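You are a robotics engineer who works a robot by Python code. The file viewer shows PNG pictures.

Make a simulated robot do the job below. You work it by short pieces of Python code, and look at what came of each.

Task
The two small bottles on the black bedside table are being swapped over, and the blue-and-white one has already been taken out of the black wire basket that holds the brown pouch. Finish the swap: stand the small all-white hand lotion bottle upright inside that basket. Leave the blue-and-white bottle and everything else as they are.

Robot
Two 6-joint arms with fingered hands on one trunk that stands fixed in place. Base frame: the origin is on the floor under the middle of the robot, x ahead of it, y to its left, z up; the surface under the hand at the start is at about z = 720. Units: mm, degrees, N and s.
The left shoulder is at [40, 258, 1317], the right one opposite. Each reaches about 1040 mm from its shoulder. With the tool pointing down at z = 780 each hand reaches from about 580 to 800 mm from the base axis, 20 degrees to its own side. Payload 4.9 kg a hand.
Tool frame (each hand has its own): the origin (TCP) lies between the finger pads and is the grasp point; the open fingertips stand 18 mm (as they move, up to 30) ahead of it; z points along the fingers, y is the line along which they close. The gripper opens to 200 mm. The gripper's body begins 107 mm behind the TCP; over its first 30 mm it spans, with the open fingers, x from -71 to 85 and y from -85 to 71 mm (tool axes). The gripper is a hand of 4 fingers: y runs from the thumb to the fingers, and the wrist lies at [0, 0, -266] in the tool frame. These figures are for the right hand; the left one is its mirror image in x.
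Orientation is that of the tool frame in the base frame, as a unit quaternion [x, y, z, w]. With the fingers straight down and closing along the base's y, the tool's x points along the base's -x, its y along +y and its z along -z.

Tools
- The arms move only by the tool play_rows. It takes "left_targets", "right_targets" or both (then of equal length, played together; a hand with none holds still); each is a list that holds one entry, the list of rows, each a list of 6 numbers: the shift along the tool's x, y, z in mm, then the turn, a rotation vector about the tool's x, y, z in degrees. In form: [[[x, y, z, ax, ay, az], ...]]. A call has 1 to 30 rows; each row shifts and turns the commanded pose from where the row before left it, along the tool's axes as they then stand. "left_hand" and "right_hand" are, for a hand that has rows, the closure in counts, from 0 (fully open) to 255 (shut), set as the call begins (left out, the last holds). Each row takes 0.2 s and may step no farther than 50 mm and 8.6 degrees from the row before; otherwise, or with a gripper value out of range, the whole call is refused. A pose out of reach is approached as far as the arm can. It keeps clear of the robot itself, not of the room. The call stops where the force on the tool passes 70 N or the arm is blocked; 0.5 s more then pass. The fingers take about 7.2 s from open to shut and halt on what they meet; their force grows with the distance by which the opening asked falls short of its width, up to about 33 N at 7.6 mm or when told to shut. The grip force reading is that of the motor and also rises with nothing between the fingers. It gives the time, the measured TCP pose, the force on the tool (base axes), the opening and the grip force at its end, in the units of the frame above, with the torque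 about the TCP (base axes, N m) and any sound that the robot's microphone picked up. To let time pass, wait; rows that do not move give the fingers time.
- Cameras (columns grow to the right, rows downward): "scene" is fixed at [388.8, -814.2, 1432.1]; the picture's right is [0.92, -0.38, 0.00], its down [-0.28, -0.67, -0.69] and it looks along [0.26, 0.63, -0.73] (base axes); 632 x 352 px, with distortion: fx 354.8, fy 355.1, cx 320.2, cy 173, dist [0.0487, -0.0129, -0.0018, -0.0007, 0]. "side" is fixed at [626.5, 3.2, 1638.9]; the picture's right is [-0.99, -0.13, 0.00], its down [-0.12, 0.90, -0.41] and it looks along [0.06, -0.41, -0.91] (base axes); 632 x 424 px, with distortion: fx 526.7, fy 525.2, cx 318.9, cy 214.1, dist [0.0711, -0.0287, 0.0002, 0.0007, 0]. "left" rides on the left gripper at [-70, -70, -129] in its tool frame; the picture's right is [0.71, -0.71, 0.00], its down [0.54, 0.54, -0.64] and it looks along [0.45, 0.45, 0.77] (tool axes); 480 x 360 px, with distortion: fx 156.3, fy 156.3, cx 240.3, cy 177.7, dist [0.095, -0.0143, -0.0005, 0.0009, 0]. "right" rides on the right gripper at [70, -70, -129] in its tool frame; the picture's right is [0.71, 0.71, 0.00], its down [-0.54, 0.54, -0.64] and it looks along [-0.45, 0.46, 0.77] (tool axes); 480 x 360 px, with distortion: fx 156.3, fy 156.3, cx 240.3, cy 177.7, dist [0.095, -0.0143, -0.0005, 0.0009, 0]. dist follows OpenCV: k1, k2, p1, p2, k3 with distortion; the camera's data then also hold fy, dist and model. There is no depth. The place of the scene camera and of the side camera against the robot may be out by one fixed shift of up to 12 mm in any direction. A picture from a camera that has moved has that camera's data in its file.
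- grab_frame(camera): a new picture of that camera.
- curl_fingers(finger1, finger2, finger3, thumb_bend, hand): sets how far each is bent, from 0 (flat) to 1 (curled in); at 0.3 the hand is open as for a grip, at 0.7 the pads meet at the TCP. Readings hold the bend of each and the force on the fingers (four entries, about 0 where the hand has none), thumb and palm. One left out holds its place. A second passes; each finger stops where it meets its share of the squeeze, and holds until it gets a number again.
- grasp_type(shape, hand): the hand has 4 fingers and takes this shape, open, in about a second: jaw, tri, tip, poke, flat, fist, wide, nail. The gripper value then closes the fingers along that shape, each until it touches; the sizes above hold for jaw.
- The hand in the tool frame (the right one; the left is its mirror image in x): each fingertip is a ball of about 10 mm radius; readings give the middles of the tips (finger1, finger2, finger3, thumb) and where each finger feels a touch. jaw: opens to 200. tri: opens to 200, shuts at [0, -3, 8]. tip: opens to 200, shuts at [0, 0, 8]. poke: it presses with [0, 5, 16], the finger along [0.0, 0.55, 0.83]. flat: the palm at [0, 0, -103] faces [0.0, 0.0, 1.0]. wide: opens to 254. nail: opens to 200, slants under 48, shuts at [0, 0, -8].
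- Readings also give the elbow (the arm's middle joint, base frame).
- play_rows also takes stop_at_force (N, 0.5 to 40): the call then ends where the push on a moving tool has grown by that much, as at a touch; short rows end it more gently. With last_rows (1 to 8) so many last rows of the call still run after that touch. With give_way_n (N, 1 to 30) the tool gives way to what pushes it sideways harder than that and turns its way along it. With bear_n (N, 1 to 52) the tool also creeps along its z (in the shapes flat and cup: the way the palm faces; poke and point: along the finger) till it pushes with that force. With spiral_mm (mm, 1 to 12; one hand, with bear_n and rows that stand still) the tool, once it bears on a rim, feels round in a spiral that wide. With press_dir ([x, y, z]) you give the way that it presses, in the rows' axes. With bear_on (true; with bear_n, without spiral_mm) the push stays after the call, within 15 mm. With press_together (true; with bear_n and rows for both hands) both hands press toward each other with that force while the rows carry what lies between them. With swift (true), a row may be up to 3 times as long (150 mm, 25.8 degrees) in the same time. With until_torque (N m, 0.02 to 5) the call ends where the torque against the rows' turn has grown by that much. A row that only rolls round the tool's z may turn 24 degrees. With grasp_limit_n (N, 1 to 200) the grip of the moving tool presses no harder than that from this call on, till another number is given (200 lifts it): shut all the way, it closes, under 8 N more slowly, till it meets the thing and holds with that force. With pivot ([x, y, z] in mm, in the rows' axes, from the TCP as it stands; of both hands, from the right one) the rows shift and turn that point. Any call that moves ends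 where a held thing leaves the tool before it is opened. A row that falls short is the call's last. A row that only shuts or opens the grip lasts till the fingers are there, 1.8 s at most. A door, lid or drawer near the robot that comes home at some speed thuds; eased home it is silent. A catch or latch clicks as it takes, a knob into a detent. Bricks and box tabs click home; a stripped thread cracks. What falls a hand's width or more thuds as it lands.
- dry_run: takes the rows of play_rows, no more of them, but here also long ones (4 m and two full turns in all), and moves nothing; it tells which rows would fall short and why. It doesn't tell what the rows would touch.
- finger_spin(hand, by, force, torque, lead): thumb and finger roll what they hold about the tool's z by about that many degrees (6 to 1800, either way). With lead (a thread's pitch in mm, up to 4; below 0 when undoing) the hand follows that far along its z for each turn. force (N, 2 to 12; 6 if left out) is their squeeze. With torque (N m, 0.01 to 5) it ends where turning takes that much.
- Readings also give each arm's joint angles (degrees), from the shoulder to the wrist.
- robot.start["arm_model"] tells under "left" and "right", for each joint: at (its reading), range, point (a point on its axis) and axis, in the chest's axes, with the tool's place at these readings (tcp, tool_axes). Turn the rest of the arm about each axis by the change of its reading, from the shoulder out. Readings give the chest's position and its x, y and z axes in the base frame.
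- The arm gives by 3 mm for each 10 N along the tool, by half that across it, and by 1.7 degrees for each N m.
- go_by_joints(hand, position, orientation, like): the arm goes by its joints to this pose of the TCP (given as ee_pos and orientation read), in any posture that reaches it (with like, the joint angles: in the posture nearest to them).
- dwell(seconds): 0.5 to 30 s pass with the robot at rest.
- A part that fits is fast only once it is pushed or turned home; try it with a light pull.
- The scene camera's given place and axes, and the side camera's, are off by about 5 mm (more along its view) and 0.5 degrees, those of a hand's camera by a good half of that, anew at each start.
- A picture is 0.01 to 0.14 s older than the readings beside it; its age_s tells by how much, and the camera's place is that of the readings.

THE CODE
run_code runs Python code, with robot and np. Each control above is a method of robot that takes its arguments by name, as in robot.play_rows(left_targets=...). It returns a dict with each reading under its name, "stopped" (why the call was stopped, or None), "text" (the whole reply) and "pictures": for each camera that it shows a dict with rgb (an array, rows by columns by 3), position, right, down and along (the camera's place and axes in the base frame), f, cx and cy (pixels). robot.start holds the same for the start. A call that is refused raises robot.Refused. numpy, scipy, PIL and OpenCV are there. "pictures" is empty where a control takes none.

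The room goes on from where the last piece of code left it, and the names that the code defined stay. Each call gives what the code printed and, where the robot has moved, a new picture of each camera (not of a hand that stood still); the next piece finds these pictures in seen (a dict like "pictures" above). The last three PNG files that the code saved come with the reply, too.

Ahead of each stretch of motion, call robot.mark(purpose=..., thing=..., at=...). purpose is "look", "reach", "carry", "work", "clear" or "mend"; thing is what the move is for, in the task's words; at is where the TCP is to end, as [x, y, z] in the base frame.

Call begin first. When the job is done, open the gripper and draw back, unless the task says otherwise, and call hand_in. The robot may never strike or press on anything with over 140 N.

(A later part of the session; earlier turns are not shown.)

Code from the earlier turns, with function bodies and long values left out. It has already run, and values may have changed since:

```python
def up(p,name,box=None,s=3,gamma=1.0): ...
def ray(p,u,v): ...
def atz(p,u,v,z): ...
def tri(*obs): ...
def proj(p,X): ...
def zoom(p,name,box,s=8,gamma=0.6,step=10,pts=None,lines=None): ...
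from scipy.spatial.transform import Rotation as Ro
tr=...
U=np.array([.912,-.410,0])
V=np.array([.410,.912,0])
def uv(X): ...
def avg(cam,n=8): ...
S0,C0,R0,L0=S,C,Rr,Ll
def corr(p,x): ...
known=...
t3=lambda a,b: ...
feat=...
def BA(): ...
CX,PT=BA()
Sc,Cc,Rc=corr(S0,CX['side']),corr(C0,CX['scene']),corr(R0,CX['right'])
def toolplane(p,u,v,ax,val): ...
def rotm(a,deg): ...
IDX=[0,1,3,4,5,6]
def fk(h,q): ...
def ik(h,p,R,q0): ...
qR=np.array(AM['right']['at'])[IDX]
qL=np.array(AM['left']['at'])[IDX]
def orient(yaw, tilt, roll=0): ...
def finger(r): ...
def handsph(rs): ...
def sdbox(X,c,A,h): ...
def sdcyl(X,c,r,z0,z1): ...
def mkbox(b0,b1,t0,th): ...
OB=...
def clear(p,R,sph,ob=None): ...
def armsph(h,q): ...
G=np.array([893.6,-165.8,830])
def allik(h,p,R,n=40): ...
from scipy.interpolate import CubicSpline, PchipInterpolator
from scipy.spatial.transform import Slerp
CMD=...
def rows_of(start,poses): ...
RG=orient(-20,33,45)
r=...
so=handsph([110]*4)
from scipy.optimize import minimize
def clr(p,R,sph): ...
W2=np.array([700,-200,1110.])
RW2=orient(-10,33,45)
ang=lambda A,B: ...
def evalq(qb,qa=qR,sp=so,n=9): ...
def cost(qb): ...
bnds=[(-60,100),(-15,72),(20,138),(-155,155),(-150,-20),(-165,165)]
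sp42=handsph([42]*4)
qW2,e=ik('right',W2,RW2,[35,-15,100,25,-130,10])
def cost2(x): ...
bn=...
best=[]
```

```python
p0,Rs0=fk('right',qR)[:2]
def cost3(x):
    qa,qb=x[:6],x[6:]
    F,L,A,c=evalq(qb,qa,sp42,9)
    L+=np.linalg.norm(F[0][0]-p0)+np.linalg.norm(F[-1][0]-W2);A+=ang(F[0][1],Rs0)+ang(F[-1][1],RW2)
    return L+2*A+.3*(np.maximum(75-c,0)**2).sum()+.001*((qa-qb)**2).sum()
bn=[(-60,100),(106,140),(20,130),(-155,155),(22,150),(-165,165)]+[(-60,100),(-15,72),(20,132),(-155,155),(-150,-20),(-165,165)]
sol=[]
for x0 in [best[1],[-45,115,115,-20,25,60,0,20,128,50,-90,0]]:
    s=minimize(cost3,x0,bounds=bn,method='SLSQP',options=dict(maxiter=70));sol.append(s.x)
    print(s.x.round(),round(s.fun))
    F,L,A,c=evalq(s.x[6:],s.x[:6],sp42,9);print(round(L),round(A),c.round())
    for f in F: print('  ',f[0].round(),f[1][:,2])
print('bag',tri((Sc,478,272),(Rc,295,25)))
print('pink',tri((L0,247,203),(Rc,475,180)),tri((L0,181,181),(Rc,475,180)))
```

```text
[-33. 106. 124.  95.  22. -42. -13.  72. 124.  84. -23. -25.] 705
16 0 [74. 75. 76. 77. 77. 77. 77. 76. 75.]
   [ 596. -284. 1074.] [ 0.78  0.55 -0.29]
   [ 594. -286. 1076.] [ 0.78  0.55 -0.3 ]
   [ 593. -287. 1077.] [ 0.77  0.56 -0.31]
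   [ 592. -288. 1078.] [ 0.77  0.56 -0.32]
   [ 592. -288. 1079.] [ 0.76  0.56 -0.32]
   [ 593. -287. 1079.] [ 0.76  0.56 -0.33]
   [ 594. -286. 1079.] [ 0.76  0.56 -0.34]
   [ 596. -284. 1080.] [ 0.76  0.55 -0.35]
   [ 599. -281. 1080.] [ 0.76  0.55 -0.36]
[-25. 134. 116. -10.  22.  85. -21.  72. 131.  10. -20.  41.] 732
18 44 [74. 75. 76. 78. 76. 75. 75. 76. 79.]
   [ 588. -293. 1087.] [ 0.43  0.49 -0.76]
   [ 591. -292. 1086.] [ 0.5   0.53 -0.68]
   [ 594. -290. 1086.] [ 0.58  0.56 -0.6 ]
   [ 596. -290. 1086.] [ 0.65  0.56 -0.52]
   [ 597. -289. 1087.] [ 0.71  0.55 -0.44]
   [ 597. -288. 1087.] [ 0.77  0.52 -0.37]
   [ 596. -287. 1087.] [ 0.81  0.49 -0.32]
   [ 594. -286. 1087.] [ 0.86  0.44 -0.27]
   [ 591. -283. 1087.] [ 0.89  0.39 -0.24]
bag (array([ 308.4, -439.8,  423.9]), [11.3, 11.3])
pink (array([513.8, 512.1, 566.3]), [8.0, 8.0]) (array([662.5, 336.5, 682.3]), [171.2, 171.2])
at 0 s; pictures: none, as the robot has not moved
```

```python
def cost4(x):
    qa,qb=x[:6],x[6:]
    F,L,A,c=evalq(qb,qa,sp42,9)
    L+=1.35*np.linalg.norm(F[0][0]-p0)+1.35*np.linalg.norm(F[-1][0]-W2);A+=ang(F[0][1],Rs0)+1.2*ang(F[-1][1],RW2)
    return L+2*A+.3*(np.maximum(70-c,0)**2).sum()+.001*((qa-qb)**2).sum()+.02*max(0,F[0][0][1]+420)**2
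bn=[(-60,100),(106,140),(20,130),(-155,155),(22,150),(-165,165)]+[(-60,100),(-15,60),(20,132),(-155,155),(-150,-30),(-165,165)]
sol=[]
for x0 in [[-30,110,115,60,22,0,14,10,130,46,-100,0],[-28,125,112,-20,25,80,-10,50,130,30,-50,20]]:
    s=minimize(cost4,x0,bounds=bn,method='SLSQP',options=dict(maxiter=70));sol.append(s.x)
    print(s.x.round(),round(s.fun))
    F,L,A,c=evalq(s.x[6:],s.x[:6],sp42,9);print(round(L),round(A),c.round())
    for f in F: print('  ',f[0].round(),f[1][:,2])
def path(start,way,n,ease=True):
    ps=np.array([start[0]]+[w[0] for w in way],float);Rs_=Ro.from_matrix([start[1]]+[w[1] for w in way])
    d=np.r_[0,np.cumsum([max(np.linalg.norm(ps[i+1]-ps[i]),3*np.degrees((Rs_[i].inv()*Rs_[i+1]).magnitude()),1e-3) for i in range(len(ps)-1)])];d/=d[-1]
    t=np.linspace(0,1,n+1)[1:]
    if ease: t=.3*t+.7*(3*t*t-2*t**3)
    t=np.clip(t,0,1);cs=PchipInterpolator(d,ps);sl=Slerp(d,Rs_)
    return [(cs(s),sl(s).as_matrix()) for s in t]
def check(h,poses,q,sp,every=3,skip=()):
    for i,(p,R) in enumerate(poses):
        q2,e=ik(h,p,R,q);dq=np.abs(q2-q).max();q=q2;c=clear(p,R,sp);ca=clear(np.zeros(3),np.eye(3),armsph(h,q))
        c={k:min(c[k],ca[k]) for k in c if k not in skip}
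        if i%every==0 or i==len(poses)-1 or e>.5: print(i,p.round(),q.round(),'e',round(e,1),'dq',round(dq),sorted(c.items(),key=lambda a:a[1])[:3])
    return q
for x in sol:
    pa,Ra,_=fk('right',x[:6]);check('right',path(CMD['right'],[(pa,Ra)],24),qR,handsph([80]*4))
LT=(np.array([590,290,1020.]),rotm([0,0,1],20)@CMD['left'][1])
check('left',path(CMD['left'],[LT],24),qL,so*[-1,1,1,1])
```

```text
[-31. 106. 117. 109.  37. -76.  -2.  60. 120.  82. -30. -42.] 991
98 16 [68. 73. 70. 69. 69. 70. 70. 70. 69.]
   [ 666. -392. 1130.] [ 0.95  0.29 -0.11]
   [ 660. -381. 1134.] [ 0.93  0.34 -0.12]
   [ 654. -369. 1137.] [ 0.91  0.39 -0.12]
   [ 650. -358. 1139.] [ 0.89  0.43 -0.13]
   [ 647. -346. 1140.] [ 0.87  0.46 -0.15]
   [ 645. -334. 1141.] [ 0.86  0.49 -0.16]
   [ 646. -323. 1142.] [ 0.85  0.5  -0.18]
   [ 649. -312. 1144.] [ 0.84  0.51 -0.2 ]
   [ 653. -301. 1146.] [ 0.83  0.51 -0.22]
[-22. 131. 103. -48.  54. 100. -14.  60. 132.  26. -30.  24.] 945
171 79 [91. 69. 70. 68. 72. 74. 74. 73. 77.]
   [ 567. -414. 1100.] [ 0.2   0.3  -0.93]
   [ 580. -374. 1094.] [ 0.34  0.48 -0.81]
   [ 595. -342. 1102.] [ 0.48  0.6  -0.65]
   [ 609. -322. 1115.] [ 0.61  0.63 -0.47]
   [ 620. -313. 1128.] [ 0.72  0.61 -0.32]
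   [ 627. -310. 1135.] [ 0.82  0.54 -0.22]
   [ 627. -308. 1135.] [ 0.88  0.45 -0.16]
   [ 622. -302. 1128.] [ 0.92  0.37 -0.16]
   [ 611. -286. 1117.] [ 0.93  0.32 -0.2 ]
0 [ 499. -560. 1006.] [-25. 116. 100. -88.  70. 105.] e 0.0 dq 1 [('curtain', 77.0), ('pouch', 92.0), ('water', 101.0)]
3 [ 514. -545. 1017.] [-18. 108. 103. -95.  71. 108.] e 0.0 dq 4 [('curtain', 78.0), ('water', 94.0), ('pouch', 109.0)]
5 [ 528. -531. 1027.] [  -5.   90.  106. -114.   84.  107.] e 1.5 dq 13 [('curtain', 80.0), ('water', 95.0), ('pouch', 117.0)]
6 [ 536. -523. 1033.] [  -4.   90.  106. -112.   80.  109.] e 7.6 dq 4 [('curtain', 81.0), ('water', 99.0), ('canvas', 109.0)]
7 [ 544. -515. 1039.] [  -4.   90.  107. -111.   75.  111.] e 13.8 dq 4 [('curtain', 82.0), ('canvas', 100.0), ('water', 105.0)]
8 [ 553. -506. 1046.] [  -4.   90.  108. -110.   71.  114.] e 19.8 dq 5 [('curtain', 79.0), ('canvas', 92.0), ('pouch', 109.0)]
9 [ 562. -496. 1053.] [  -5.   90.  108. -108.   66.  117.] e 25.6 dq 5 [('curtain', 76.0), ('canvas', 86.0), ('pouch', 110.0)]
10 [ 572. -487. 1060.] [  -5.   90.  109. -107.   60.  120.] e 30.8 dq 6 [('curtain', 74.0), ('canvas', 84.0), ('water', 110.0)]
11 [ 581. -477. 1067.] [  -6.   90.  110. -107.   54.  124.] e 35.2 dq 6 [('curtain', 71.0), ('canvas', 84.0), ('water', 102.0)]
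12 [ 591. -468. 1074.] [  -7.   90.  111. -107.   47.  128.] e 38.5 dq 7 [('curtain', 69.0), ('canvas', 87.0), ('water', 97.0)]
13 [ 600. -458. 1081.] [  -9.   90.  112. -108.   40.  133.] e 40.5 dq 7 [('curtain', 67.0), ('canvas', 93.0), ('water', 94.0)]
14 [ 610. -449. 1088.] [ -10.   90.  113. -111.   32.  140.] e 40.7 dq 7 [('curtain', 66.0), ('canvas', 84.0), ('water', 94.0)]
15 [ 619. -440. 1094.] [ -13.   90.  114. -117.   25.  149.] e 39.1 dq 9 [('curtain', 64.0), ('canvas', 70.0), ('water', 97.0)]
16 [ 627. -431. 1101.] [ -15.   90.  115. -129.   18.  164.] e 35.4 dq 14 [('canvas', 59.0), ('curtain', 63.0), ('water', 99.0)]
17 [ 635. -423. 1107.] [ -15.   87.  116. -139.   15.  172.] e 30.4 dq 10 [('canvas', 51.0), ('curtain', 62.0), ('pole', 96.0)]
18 [ 642. -416. 1112.] [ -14.   83.  116. -142.   14.  172.] e 25.8 dq 5 [('canvas', 47.0), ('curtain', 61.0), ('pole', 92.0)]
19 [ 649. -409. 1117.] [ -12.   78.  116. -146.   14.  172.] e 21.7 dq 4 [('canvas', 46.0), ('curtain', 60.0), ('pole', 88.0)]
20 [ 655. -403. 1121.] [ -11.   74.  116. -149.   13.  172.] e 18.1 dq 4 [('canvas', 46.0), ('curtain', 60.0), ('pole', 85.0)]
21 [ 660. -398. 1125.] [ -11.   71.  116. -151.   13.  172.] e 15.0 dq 3 [('canvas', 47.0), ('curtain', 60.0), ('pole', 82.0)]
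22 [ 664. -394. 1128.] [ -10.   68.  116. -153.   12.  172.] e 12.5 dq 3 [('canvas', 49.0), ('curtain', 59.0), ('pole', 80.0)]
23 [ 666. -392. 1130.] [ -10.   66.  116. -155.   12.  172.] e 10.7 dq 2 [('canvas', 50.0), ('curtain', 59.0), ('pole', 79.0)]
0 [ 497. -561. 1005.] [-26. 118.  99. -86.  70. 104.] e 0.0 dq 1 [('curtain', 78.0), ('pouch', 90.0), ('water', 102.0)]
3 [ 503. -548. 1013.] [-25. 118. 100. -83.  69. 104.] e 0.0 dq 1 [('curtain', 83.0), ('water', 98.0), ('pouch', 98.0)]
6 [ 513. -529. 1026.] [-24. 120. 100. -79.  67. 104.] e 0.0 dq 2 [('curtain', 91.0), ('water', 96.0), ('pouch', 111.0)]
9 [ 524. -505. 1041.] [-24. 122. 101. -74.  65. 104.] e 0.0 dq 2 [('curtain', 100.0), ('water', 103.0), ('canvas', 111.0)]
12 [ 536. -480. 1057.] [-23. 124. 102. -67.  62. 104.] e 0.0 dq 2 [('canvas', 96.0), ('curtain', 102.0), ('water', 115.0)]
15 [ 547. -456. 1073.] [-23. 127. 103. -60.  59. 103.] e 0.0 dq 2 [('canvas', 91.0), ('curtain', 105.0), ('water', 119.0)]
18 [ 557. -435. 1086.] [-22. 129. 103. -54.  56. 101.] e 0.0 dq 2 [('canvas', 96.0), ('curtain', 106.0), ('shade', 120.0)]
21 [ 564. -420. 1096.] [-22. 131. 103. -49.  54. 100.] e 0.0 dq 1 [('canvas', 91.0), ('shade', 107.0), ('curtain', 108.0)]
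23 [ 567. -414. 1100.] [-22. 131. 103. -48.  54. 100.] e 0.0 dq 1 [('canvas', 89.0), ('shade', 103.0), ('curtain', 108.0)]
0 [735.  37. 970.] [  58.  -19.   47.   39. -134.  130.] e 0.0 dq 1 [('frame', 97.0), ('blue', 118.0), ('canvas', 122.0)]
3 [722.  59. 975.] [  54.  -18.   55.   44. -142.  134.] e 0.0 dq 3 [('frame', 113.0), ('blue', 117.0), ('table', 127.0)]
6 [703.  92. 981.] [  49.  -17.   64.   52. -153.  143.] e 0.0 dq 4 [('blue', 123.0), ('table', 133.0), ('frame', 140.0)]
9 [680. 133. 989.] [  45.  -14.   73.   62. -164.  152.] e 9.1 dq 2 [('blue', 132.0), ('table', 141.0), ('frame', 177.0)]
10 [672. 147. 992.] [  44.  -13.   76.   63. -164.  152.] e 18.0 dq 3 [('blue', 137.0), ('table', 144.0), ('frame', 190.0)]
11 [664. 161. 995.] [  42.  -12.   79.   63. -164.  152.] e 26.7 dq 3 [('blue', 144.0), ('table', 147.0), ('frame', 204.0)]
12 [655. 176. 998.] [  40.  -11.   82.   63. -164.  153.] e 35.0 dq 3 [('table', 149.0), ('blue', 152.0), ('frame', 219.0)]
13 [ 647.  190. 1000.] [  39.  -10.   84.   64. -164.  153.] e 42.7 dq 3 [('table', 152.0), ('blue', 161.0), ('frame', 233.0)]
14 [ 639.  204. 1003.] [  37.   -9.   87.   64. -164.  153.] e 50.0 dq 3 [('table', 155.0), ('blue', 170.0), ('frame', 247.0)]
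15 [ 631.  218. 1006.] [  36.   -7.   90.   66. -164.  154.] e 56.6 dq 3 [('table', 150.0), ('blue', 180.0), ('frame', 261.0)]
16 [ 624.  230. 1008.] [  34.   -6.   92.   67. -164.  154.] e 62.6 dq 2 [('table', 143.0), ('blue', 190.0), ('frame', 274.0)]
17 [ 617.  243. 1011.] [  33.   -4.   94.   69. -164.  155.] e 68.0 dq 2 [('table', 137.0), ('blue', 200.0), ('frame', 287.0)]
18 [ 611.  254. 1013.] [  32.   -1.   96.   72. -164.  157.] e 72.5 dq 3 [('table', 131.0), ('blue', 209.0), ('frame', 299.0)]
19 [ 605.  264. 1015.] [  30.    1.   98.   76. -164.  158.] e 76.1 dq 4 [('table', 127.0), ('blue', 218.0), ('frame', 309.0)]
20 [ 600.  273. 1017.] [  29.    4.   99.   81. -164.  160.] e 78.8 dq 5 [('table', 124.0), ('blue', 226.0), ('frame', 318.0)]
21 [ 596.  280. 1018.] [  28.    8.  101.   86. -164.  163.] e 80.5 dq 5 [('table', 122.0), ('blue', 232.0), ('frame', 326.0)]
22 [ 592.  286. 1019.] [  27.   11.  102.   91. -164.  165.] e 81.4 dq 5 [('table', 121.0), ('blue', 238.0), ('frame', 332.0)]
23 [ 590.  290. 1020.] [  27.   13.  103.   94. -164.  166.] e 81.7 dq 3 [('table', 122.0), ('blue', 241.0), ('frame', 337.0)]
at 0 s; pictures: none, as the robot has not moved
```

```python
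def cost5(x):
    qa,qb=x[:6],x[6:]
    F,L,A,c=evalq(qb,qa,sp42,9)
    L+=1.2*np.linalg.norm(F[0][0]-p0)+1.2*np.linalg.norm(F[-1][0]-W2);A+=ang(F[0][1],Rs0)+1.1*ang(F[-1][1],RW2)
    return L+2.5*A+.3*(np.maximum(85-c,0)**2).sum()+.001*((qa-qb)**2).sum()+.02*max(0,F[0][0][1]+400)**2
s=minimize(cost5,sol[1],bounds=bn,method='SLSQP',options=dict(maxiter=70));xs=s.x
print(xs.round());F,L,A,c=evalq(xs[6:],xs[:6],sp42,9);print(round(L),round(A),c.round())
for f in F: print('  ',f[0].round(),f[1][:,2])
PA=fk('right',xs[:6])[:2];PB=fk('right',xs[6:])[:2]
pr=path(CMD['right'],[PA],24);check('right',pr,qR,handsph([80]*4),6)
LT=fk('left',[55,-1,60,44,-143,128])[:2];print(LT)
pl=path(CMD['left'],[LT],24);check('left',pl,qL,so*[-1,1,1,1],6)
print(robot.dry_run(right_targets=[rows_of(CMD['right'],pr)],left_targets=[rows_of(CMD['left'],pl)])['text'])
```

```text
[-21. 137. 106. -43.  50. 104. -12.  60. 132.  29. -30.  22.]
156 77 [85. 84. 83. 84. 88. 87. 87. 85. 85.]
   [ 572. -388. 1116.] [ 0.22  0.28 -0.93]
   [ 584. -353. 1113.] [ 0.35  0.47 -0.81]
   [ 599. -327. 1122.] [ 0.49  0.59 -0.65]
   [ 613. -311. 1135.] [ 0.62  0.63 -0.47]
   [ 623. -306. 1148.] [ 0.73  0.6  -0.32]
   [ 630. -306. 1154.] [ 0.82  0.53 -0.21]
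   [ 630. -305. 1152.] [ 0.88  0.45 -0.16]
   [ 625. -298. 1143.] [ 0.91  0.38 -0.15]
   [ 614. -281. 1132.] [ 0.92  0.34 -0.18]
0 [ 498. -560. 1006.] [-26. 118.  99. -86.  70. 104.] e 0.0 dq 1 [('curtain', 78.0), ('pouch', 91.0), ('water', 102.0)]
6 [ 514. -522. 1030.] [-24. 121. 101. -79.  67. 106.] e 0.0 dq 2 [('curtain', 95.0), ('water', 97.0), ('pouch', 115.0)]
12 [ 538. -466. 1066.] [-22. 127. 104. -66.  60. 107.] e 0.0 dq 2 [('canvas', 93.0), ('curtain', 107.0), ('water', 117.0)]
18 [ 561. -413. 1100.] [-21. 133. 105. -51.  53. 105.] e 0.0 dq 2 [('canvas', 92.0), ('shade', 102.0), ('curtain', 114.0)]
23 [ 572. -388. 1116.] [-21. 137. 106. -43.  50. 104.] e 0.0 dq 1 [('shade', 85.0), ('canvas', 89.0), ('curtain', 117.0)]
(array([ 758.47,  297.5 , 1008.01]), array([[-0.97,  0.24,  0.07],
       [ 0.25,  0.95,  0.19],
       [-0.03,  0.2 , -0.98]]))
0 [738.  37. 970.] [  59.  -19.   46.   39. -133.  129.] e 0.0 dq 0 [('frame', 98.0), ('blue', 118.0), ('canvas', 122.0)]
6 [742.  94. 978.] [  56.  -16.   52.   41. -139.  130.] e 0.0 dq 1 [('blue', 116.0), ('table', 125.0), ('frame', 144.0)]
12 [749. 180. 991.] [  55.  -10.   57.   44. -143.  131.] e 0.0 dq 1 [('table', 131.0), ('blue', 142.0), ('curtain', 201.0)]
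18 [ 755.  260. 1003.] [  55.   -4.   60.   44. -144.  129.] e 0.0 dq 1 [('table', 136.0), ('blue', 196.0), ('curtain', 229.0)]
23 [ 758.  298. 1008.] [  55.   -1.   60.   44. -143.  128.] e 0.0 dq 0 [('table', 138.0), ('blue', 226.0), ('curtain', 242.0)]
every row is in reach
left fingertips at the last pose, as now bent (base frame): [[866.0, 272.0, 1003.0], [785.0, 404.0, 1022.0], [653.0, 327.0, 997.0], [733.0, 195.0, 978.0]]
right fingertips at the last pose, as now bent (base frame): [[477.0, -337.0, 1102.0], [618.0, -296.0, 1147.0], [669.0, -438.0, 1116.0], [528.0, -480.0, 1071.0]]
at 0 s; pictures: scene, side
```

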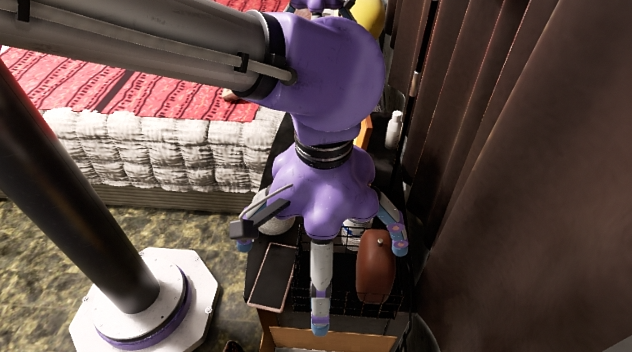

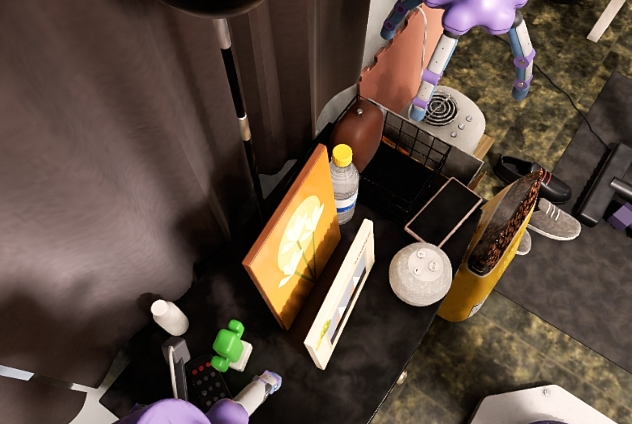

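```python
def show(r,h='right'):
    print('stopped',r['stopped'],'t',r['time'])
    for k in ['ee_pos','orientation','ft_force','wrist_torque','finger_gap','grasp_force','bend','finger forces','fingertips','joint angles']: print(k,r.get(h+'_'+k))
    for k in r:
        if 'touch' in k or 'sound' in k: print(k,r[k])
robot.mark(purpose='reach',thing='small all-white hand lotion bottle',at=[float(v) for v in PA[0]])
r=robot.play_rows(right_targets=[rows_of(CMD['right'],pr)],left_targets=[rows_of(CMD['left'],pl)],right_hand=170)
CMD['right']=pr[-1];CMD['left']=pl[-1]
show(r);show(r,'left');r1=r
S1,C1,R1=[avg(c) for c in ['side','scene','right']]
```

```text
stopped None t 5.2
ee_pos [571.1, -390.0, 1115.7]
orientation [0.23, 0.957, 0.163, 0.075]
ft_force [0.0, -0.1, -0.5]
wrist_torque [0.0, 0.03, -0.01]
finger_gap 67.7
grasp_force 0.2
bend [0.57, 0.57, 0.57, 0.56]
finger forces [0.1, 0.0, 0.1, 0.0, 0.1, 0.0]
fingertips [[43.6, 0.2, 8.6], [-0.4, 42.9, 8.0], [-42.5, -0.1, 8.2], [-0.1, -42.6, 7.1]]
joint angles [-20.9, 136.1, 0.0, 105.7, -44.1, 50.6, 104.4]
stopped None t 5.2
ee_pos [758.1, 297.3, 1008.6]
orientation [0.124, 0.987, 0.098, 0.028]
ft_force [0.1, 0.0, 0.3]
wrist_torque [0.03, -0.06, 0.01]
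finger_gap 200.0
grasp_force 0.1
bend [0.3, 0.3, 0.3, 0.3]
finger forces [0.0, 0.0, 0.0, 0.0, 0.1, 0.0]
fingertips [[-110.3, 0.6, 8.5], [-0.1, 110.2, 7.9], [110.1, -0.6, 7.4], [0.2, -110.5, 8.3]]
joint angles [54.9, -1.0, 0.0, 60.3, 44.1, -142.9, 127.8]
at 5 s; pictures: scene, right, left, side
```

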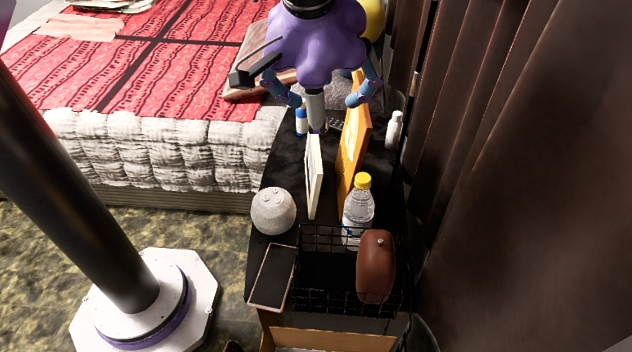

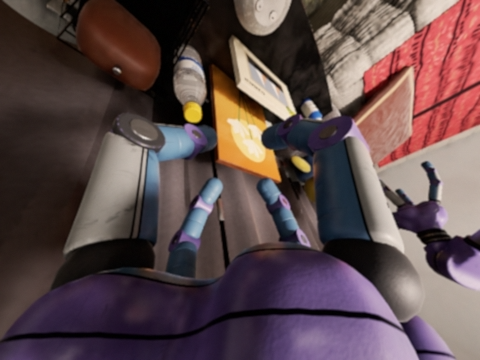

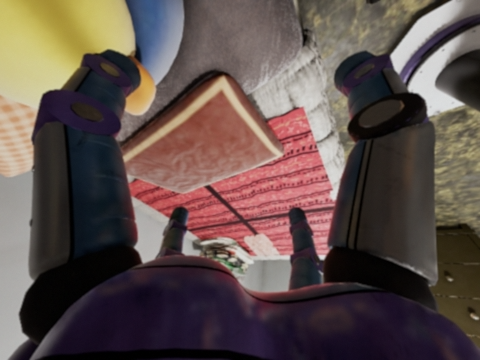

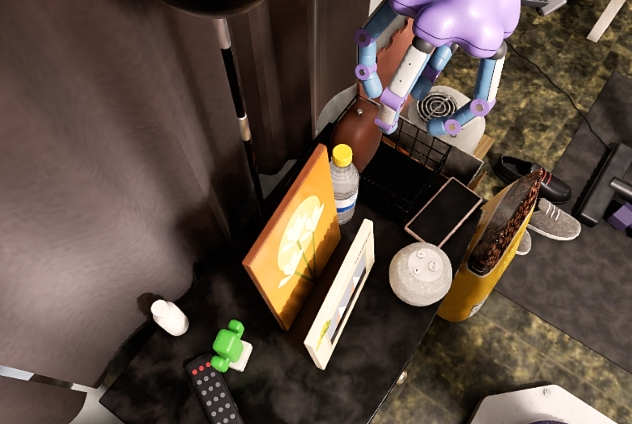

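```python
def pose(r,h='right'): return np.array(r[h+'_ee_pos']),Ro.from_quat(r[h+'_orientation']).as_matrix()
def tipsW(r):
    p,R=pose(r);return np.array(r['right_fingertips'])@R.T+p
t1=tipsW(r1)
zoom(corr(S1,CX['side']),'a.png',(345,0,525,145),s=8,gamma=0.8,pts=t1)
zoom(corr(C1,CX['scene']),'b.png',(220,30,420,170),s=8,gamma=0.6,pts=t1)
zoom(corr(R1,CX['right']),'c.png',(60,0,400,260),s=5,gamma=0.6,step=20,pts=t1)
```

```text
at 5 s; pictures: a.png, b.png, c.png
```

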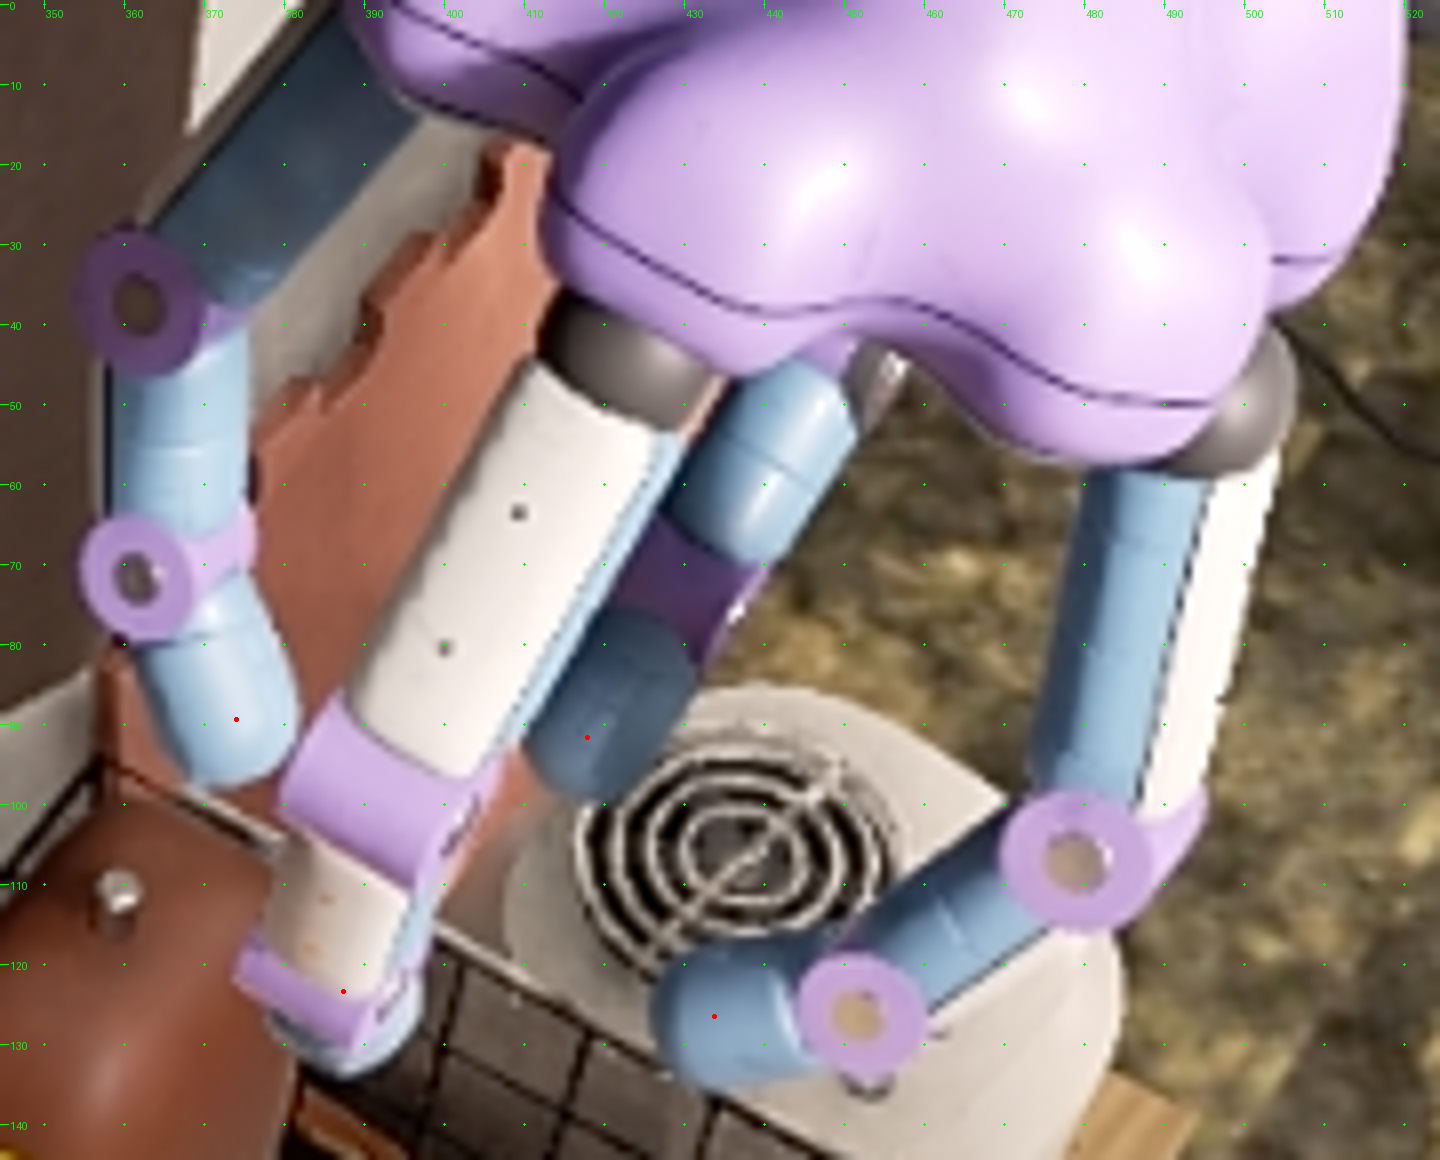

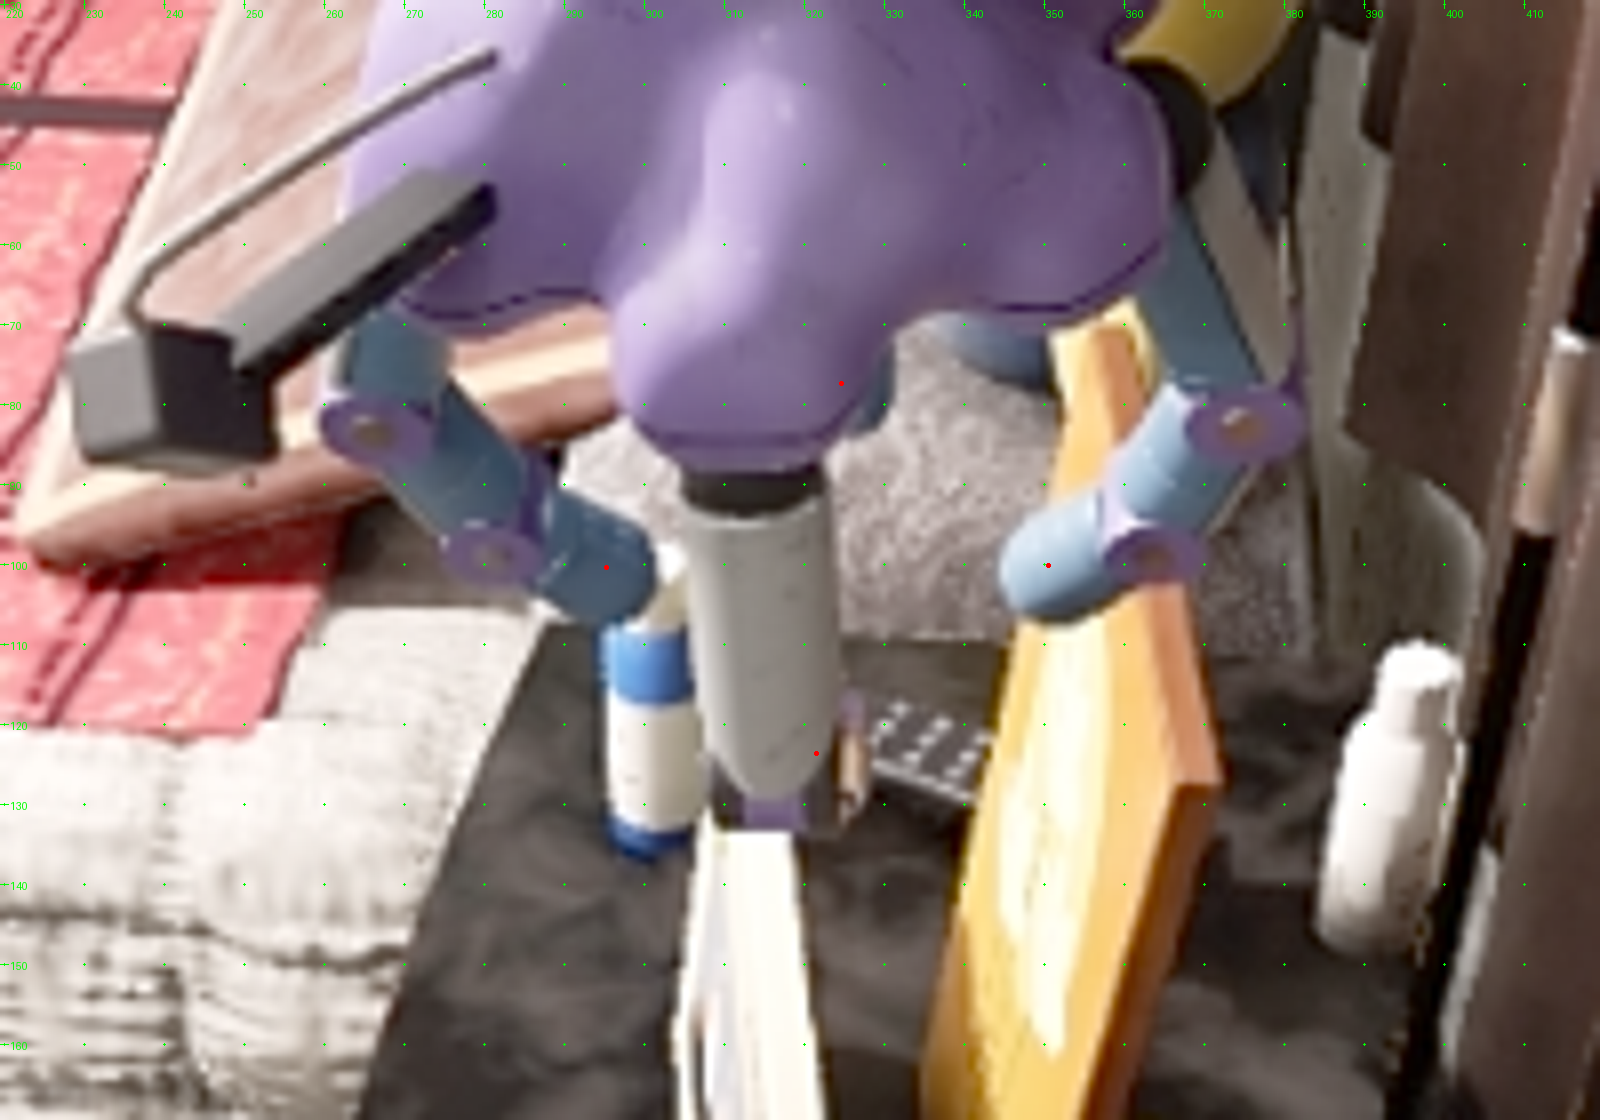

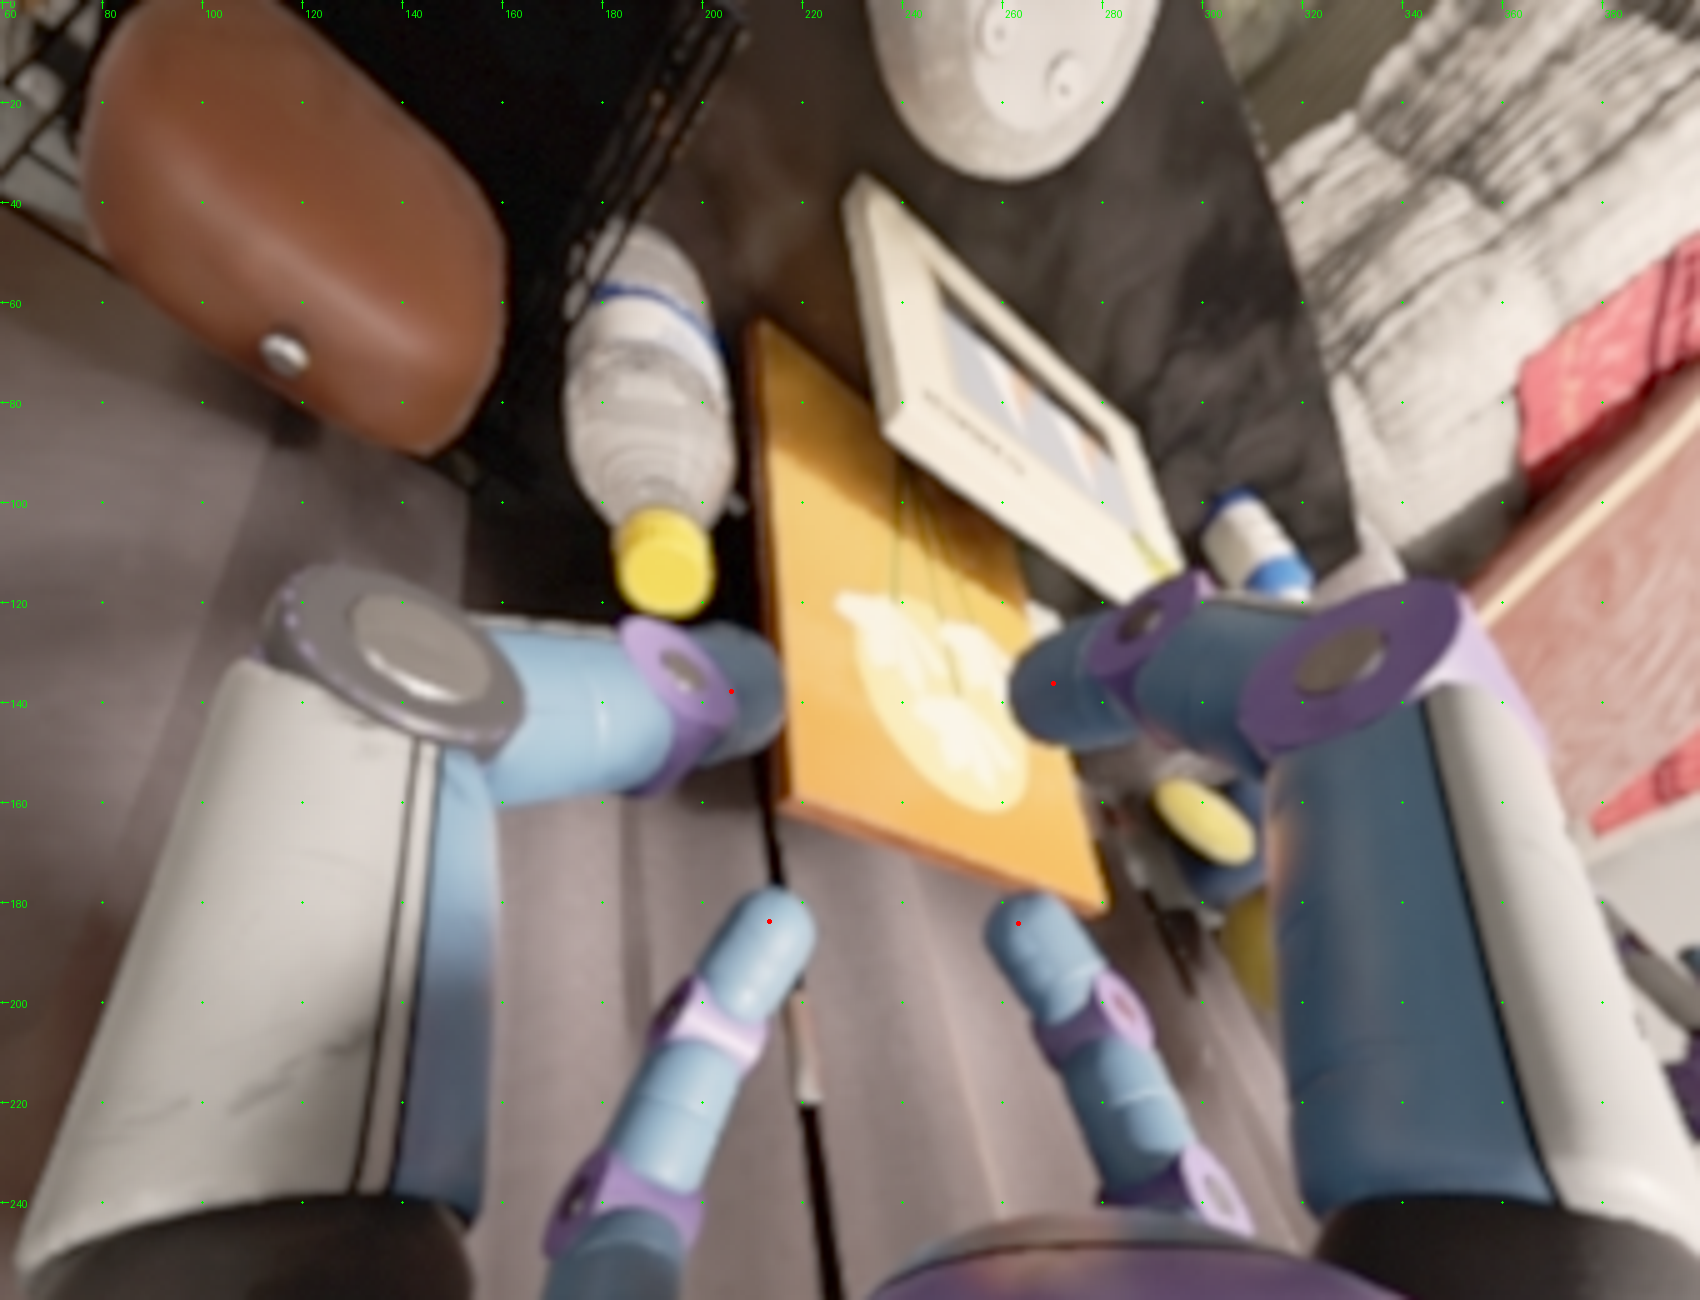

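```python
known+=[('side',S1,t1[0],(433.9,126.5)),('side',S1,t1[2],(372.9,89.3)),('side',S1,t1[3],(418.3,90.6)),('scene',C1,t1[0],(295,100.6)),('scene',C1,t1[2],(350.7,100.6)),
 ('right',R1,t1[2],(213.8,185.3)),('right',R1,t1[1],(265,186.3)),('right',R1,t1[0],(271.7,137)),('right',R1,t1[3],(206,136.8)),
 ('right',R0,tr[2],(183.8,211.3)),('right',R0,tr[1],(296,211.5))]
feat['knob'].append(('right',R1,(116.4,70.3)));feat['ycap'].append(('right',R1,(193,114.7)))
feat['canvTR']=[('side',S0,(326,145)),('scene',C1,(366.3,127.5)),('right',R1,(217.5,159))]
feat['canvTL']=[('side',S0,(248.5,265.5)),('scene',C1,(355,69.8)),('right',R1,(281.5,180))]
feat['canvTLb']=[('side',S0,(241.3,262.5)),('scene',C1,(360.3,69.8))]
feat['canvBR']=[('side',S0,(340.5,238)),('right',R1,(212,63))]
feat['pole2']=[('side',S0,(241.5,116.5)),('scene',C1,(416,71.5)),('right',R1,(221.5,220))]
del feat['ph3']
CX,PT=BA();print(CX);print(PT)
Sc,Cc,Rc=corr(S1,CX['side']),corr(C1,CX['scene']),corr(R1,CX['right'])
ts,Rs=pose(r1);Rs=Ro.from_matrix(Rs)
print('f1',toolplane(Sc,479,107,1,12),toolplane(Sc,451.8,126.3,1,11),toolplane(Cc,266,83,1,-12),toolplane(Cc,281,98.8,1,-11),toolplane(Sc,493,47,1,0))
print('f3',toolplane(Sc,362,37.3,1,12),toolplane(Sc,361.5,71.5,1,11),toolplane(Cc,374.5,82.3,1,-12),toolplane(Cc,364,98.5,1,-11))
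print('blue',tri((Cc,300.5,134.5),(Rc,306.5,102)))
```

```text
cost 32.1 max 2.0
{'side': array([ 3.87,  1.42, -0.79,  0.11, -0.04,  0.19]), 'scene': array([-5.6 , -2.72,  2.54, -0.08,  0.76,  0.02]), 'right': array([1.52, 0.72, 2.19, 0.01, 0.15, 0.09])}
{'cap': array([ 895.1, -166.1,  837. ]), 'knob': array([ 624.7, -532.4,  888.2]), 'ph1': array([ 431.4, -516.5,  727.8]), 'ph2': array([ 375.4, -475.9,  728.8]), 'ph4': array([ 515.8, -397.2,  727.7]), 'rimBR': array([ 633.6, -615. ,  825.6]), 'rimFR': array([ 455.6, -523.6,  825.8]), 'pole1': array([ 768.2, -355.7, 1045.2]), 'ycap': array([ 644.5, -420.4,  934. ]), 'canvTR': array([ 665. , -378.3, 1018.9]), 'canvTL': array([ 737.1, -192.4, 1017.3]), 'canvTLb': array([ 747.5, -195.8, 1016.9]), 'canvBR': array([ 632.1, -361.8,  723.3]), 'pole2': array([ 767.2, -356.6, 1097.2])}
f1 [ 77.32  12.   -50.82] [ 63.04  11.   -11.83] [ 75.02 -12.   -51.15] [ 61.11 -11.   -12.18] [  56.13    0.   -109.21]
f3 [-75.57  12.   -51.24] [-61.87  11.   -11.91] [-75.76 -12.   -50.96] [-62.76 -11.   -12.3 ]
blue (array([680.5,  25.1, 680. ]), [1.0, 1.0])
at 5 s; pictures: none, as the robot has not moved
```

```python
def finger(r):
    k=[10,25,43,70,110]
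    return np.array([55,-112.]),np.array([np.interp(r,k,[54,65,76,87,92]),np.interp(r,k,[-48,-49,-51,-56,-60])]),np.array([np.interp(r,k,[33,47,62,83,105.5]),np.interp(r,k,[-11,-11,-12,-16,-20.5])]),np.array([r,8.])
sp42=handsph([43]*4)
G=np.array([895,-166,820.])
for yaw in [-8,-12,-15,-18,-21,-24]:
    for tilt in np.arange(24,50,.5):
        R=orient(yaw,tilt,45);p=G-8*R[:,2];w=p-266*R[:,2];d=np.linalg.norm(w-[40,-258.1,1317])
        if d<770: break
    for roll in [30,37,45,53]:
        R=orient(yaw,tilt,roll)
        q,e=ik('right',p,R,[55,-12,30,-8,-64,10]);c=clear(p,R,sp42);ca=clear(np.zeros(3),np.eye(3),armsph('right',q))
        print(yaw,tilt,roll,round(d),q.round(),round(e,1),{k:v for k,v in c.items() if v<60 and k!='table'},ca['canvas'])
qa=np.array(r1['right_joint angles'])[IDX]
F,L,A,c=evalq(xs[6:],qa,sp42,9);print(c.round())
for qb in [[-12,60,132,29,-30,22],[0,30,132,40,-70,10],[10,10,130,45,-100,5]]:
    F,L,A,c=evalq(np.array(qb),qa,sp42,9);print(qb,round(L),round(A),c.round())
    for f in F[::2]: print('  ',f[0].round(),f[1][:,2])
```

```text
-8 31.0 30 770 [ 59.  -8.  21.   1. -59. -24.] 0.0 {'canvas': -6.0, 'frame': 45.0, 'trunk': -9.0, 'arms': 3.0, 'curtain': -10.0} 5.0
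-8 31.0 37 770 [ 59.  -8.  21.   1. -59. -17.] 0.0 {'canvas': -6.0, 'frame': 40.0, 'trunk': -2.0, 'arms': 7.0, 'curtain': -9.0} 5.0
-8 31.0 45 770 [ 59.  -8.  21.   1. -59.  -9.] 0.0 {'canvas': -6.0, 'frame': 38.0, 'trunk': 8.0, 'arms': 14.0, 'curtain': -8.0} 5.0
-8 31.0 53 770 [ 59.  -8.  21.   1. -59.  -1.] 0.0 {'canvas': -6.0, 'frame': 41.0, 'trunk': 18.0, 'arms': 21.0, 'curtain': -5.0} 5.0
-12 32.5 30 769 [ 58.  -9.  22.  -3. -59. -17.] 0.0 {'canvas': 0.0, 'frame': 38.0, 'trunk': -4.0, 'arms': 4.0, 'curtain': -8.0} 11.0
-12 32.5 37 769 [ 58.  -9.  22.  -3. -59. -10.] 0.0 {'canvas': 0.0, 'frame': 36.0, 'trunk': 3.0, 'arms': 9.0, 'curtain': -7.0} 11.0
-12 32.5 45 769 [ 58.  -9.  22.  -3. -59.  -2.] 0.0 {'canvas': 0.0, 'frame': 38.0, 'trunk': 13.0, 'arms': 15.0, 'curtain': -4.0} 11.0
-12 32.5 53 769 [ 58.  -9.  22.  -3. -59.   6.] 0.0 {'canvas': 0.0, 'frame': 45.0, 'trunk': 22.0, 'arms': 14.0, 'curtain': -1.0} 11.0
-15 33.5 30 769 [ 58. -10.  22.  -7. -59. -12.] 0.0 {'canvas': 6.0, 'frame': 35.0, 'trunk': -1.0, 'arms': 5.0, 'curtain': -6.0} 17.0
-15 33.5 37 769 [ 58. -10.  22.  -7. -59.  -5.] 0.0 {'canvas': 6.0, 'frame': 35.0, 'trunk': 7.0, 'arms': 10.0, 'curtain': -5.0} 17.0
-15 33.5 45 769 [ 58. -10.  22.  -7. -59.   3.] 0.0 {'canvas': 6.0, 'frame': 40.0, 'trunk': 16.0, 'arms': 17.0, 'curtain': -2.0} 17.0
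-15 33.5 53 769 [ 58. -10.  22.  -7. -59.  11.] 0.0 {'canvas': 6.0, 'frame': 49.0, 'trunk': 18.0, 'arms': 10.0, 'curtain': 1.0} 17.0
-18 35.0 30 769 [ 57. -11.  22. -11. -58.  -7.] 0.0 {'canvas': 13.0, 'frame': 34.0, 'trunk': 2.0, 'arms': 7.0, 'curtain': -4.0} 24.0
-18 35.0 37 769 [ 57. -11.  22. -11. -58.  -0.] 0.0 {'canvas': 13.0, 'frame': 37.0, 'trunk': 10.0, 'arms': 12.0, 'curtain': -2.0} 24.0
-18 35.0 45 769 [ 57. -11.  22. -11. -58.   8.] 0.0 {'canvas': 13.0, 'frame': 44.0, 'trunk': 19.0, 'arms': 14.0, 'curtain': 1.0} 24.0
-18 35.0 53 769 [ 57. -11.  22. -11. -58.  16.] 0.0 {'canvas': 13.0, 'frame': 55.0, 'trunk': 13.0, 'arms': 5.0, 'curtain': 5.0} 24.0
-21 37.0 30 769 [ 57. -12.  22. -16. -58.  -1.] 0.0 {'canvas': 21.0, 'frame': 35.0, 'trunk': 6.0, 'arms': 7.0, 'curtain': -1.0} 32.0
-21 37.0 37 769 [ 57. -12.  22. -16. -58.   6.] 0.0 {'canvas': 21.0, 'frame': 40.0, 'trunk': 14.0, 'arms': 12.0, 'curtain': 1.0} 32.0
-21 37.0 45 769 [ 57. -12.  22. -16. -58.  14.] 0.0 {'canvas': 21.0, 'frame': 50.0, 'trunk': 15.0, 'arms': 9.0, 'curtain': 4.0} 32.0
-21 37.0 53 769 [ 57. -12.  22. -16. -58.  22.] 0.0 {'canvas': 21.0, 'trunk': 7.0, 'arms': 2.0, 'curtain': 8.0} 32.0
-24 39.5 30 770 [ 56. -12.  21. -22. -57.   5.] 0.0 {'canvas': 32.0, 'frame': 38.0, 'trunk': 11.0, 'arms': 7.0, 'curtain': 3.0} 43.0
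-24 39.5 37 770 [ 56. -12.  21. -22. -57.  12.] 0.0 {'canvas': 32.0, 'frame': 45.0, 'trunk': 17.0, 'arms': 12.0, 'curtain': 5.0} 43.0
-24 39.5 45 770 [ 56. -12.  21. -22. -57.  20.] 0.0 {'canvas': 32.0, 'frame': 57.0, 'trunk': 9.0, 'arms': 4.0, 'curtain': 8.0} 43.0
-24 39.5 53 770 [ 56. -12.  21. -22. -57.  28.] 0.0 {'canvas': 32.0, 'trunk': 1.0, 'arms': -2.0, 'curtain': 8.0} 43.0
[86. 92. 88. 85. 83. 84. 83. 81. 88.]
[-12, 60, 132, 29, -30, 22] 159 78 [86. 92. 88. 84. 83. 84. 82. 81. 88.]
   [ 572. -391. 1117.] [ 0.22  0.28 -0.94]
   [ 598. -327. 1122.] [ 0.49  0.59 -0.64]
   [ 623. -305. 1148.] [ 0.73  0.6  -0.32]
   [ 630. -305. 1152.] [ 0.88  0.45 -0.16]
   [ 614. -282. 1131.] [ 0.92  0.34 -0.18]
[0, 30, 132, 40, -70, 10] 309 105 [86. 86. 68. 43. 30. 38. 59. 49. 63.]
   [ 572. -391. 1117.] [ 0.22  0.28 -0.94]
   [ 637. -347. 1155.] [ 0.66  0.56 -0.5 ]
   [ 673. -375. 1189.] [ 0.93  0.35 -0.12]
   [ 668. -381. 1150.] [ 0.99  0.07 -0.15]
   [ 634. -288. 1103.] [ 0.92  0.13 -0.38]
[10, 10, 130, 45, -100, 5] 480 136 [86. 72. 35.  6. 14. 40. 64. 32. 75.]
   [ 572. -391. 1117.] [ 0.22  0.28 -0.94]
   [ 664. -372. 1184.] [ 0.78  0.5  -0.38]
   [ 696. -439. 1209.] [ 0.99  0.1  -0.03]
   [ 679. -418. 1129.] [ 0.95 -0.16 -0.26]
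   [ 635. -250. 1093.] [ 0.82  0.13 -0.56]
at 5 s; pictures: none, as the robot has not moved
```

```python
qb=xs[6:]
robot.mark(purpose='reach',thing='small all-white hand lotion bottle',at=[float(v) for v in PB[0]])
try:
    r=robot.go_by_joints(hand='right',position=[float(v) for v in PB[0]],orientation=[float(v) for v in Ro.from_matrix(PB[1]).as_quat()],like=[float(v) for v in np.insert(qb,2,0)])
    CMD['right']=(PB[0],Ro.from_matrix(PB[1]).as_matrix());show(r);r2=r;print(r['text'][:300],PB[0])
    S2,C2,R2=[avg(c) for c in ['side','scene','right']]
except robot.Refused as e: print(e)
```

```text
stopped None t 9.8
ee_pos [615.4, -281.6, 1132.3]
orientation [0.302, 0.706, 0.439, 0.467]
ft_force [0.4, 0.6, 0.4]
wrist_torque [0.0, -0.01, -0.04]
finger_gap 67.8
grasp_force 0.0
bend [0.57, 0.57, 0.57, 0.56]
finger forces [0.1, 0.0, 0.0, 0.0, 0.1, 0.0]
fingertips [[43.6, 0.2, 8.6], [-0.4, 42.9, 8.0], [-42.5, -0.1, 8.2], [-0.1, -42.6, 7.1]]
joint angles [-12.0, 59.8, 0.0, 132.0, 28.4, -29.8, 22.1]
time: 9.8
left_ee_pos: [758.0, 297.3, 1008.4]
left_orientation: [0.125, 0.987, 0.099, 0.027]
left_ft_force: [-0.3, 0.0, 0.0]
left_wrist_torque: [0.0, 0.02, 0.02]
left_finger_gap: 200.0
left_grasp_force: 0.1
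left_shape: jaw
left_bend: [0.3, 0.3, 0.3, 0.3]
left_finger forces: [0.0, 0.0, 0.0, 0.0, 0.0, [ 614.38 -281.42 1131.87]
at 10 s; pictures: scene, right, side
```

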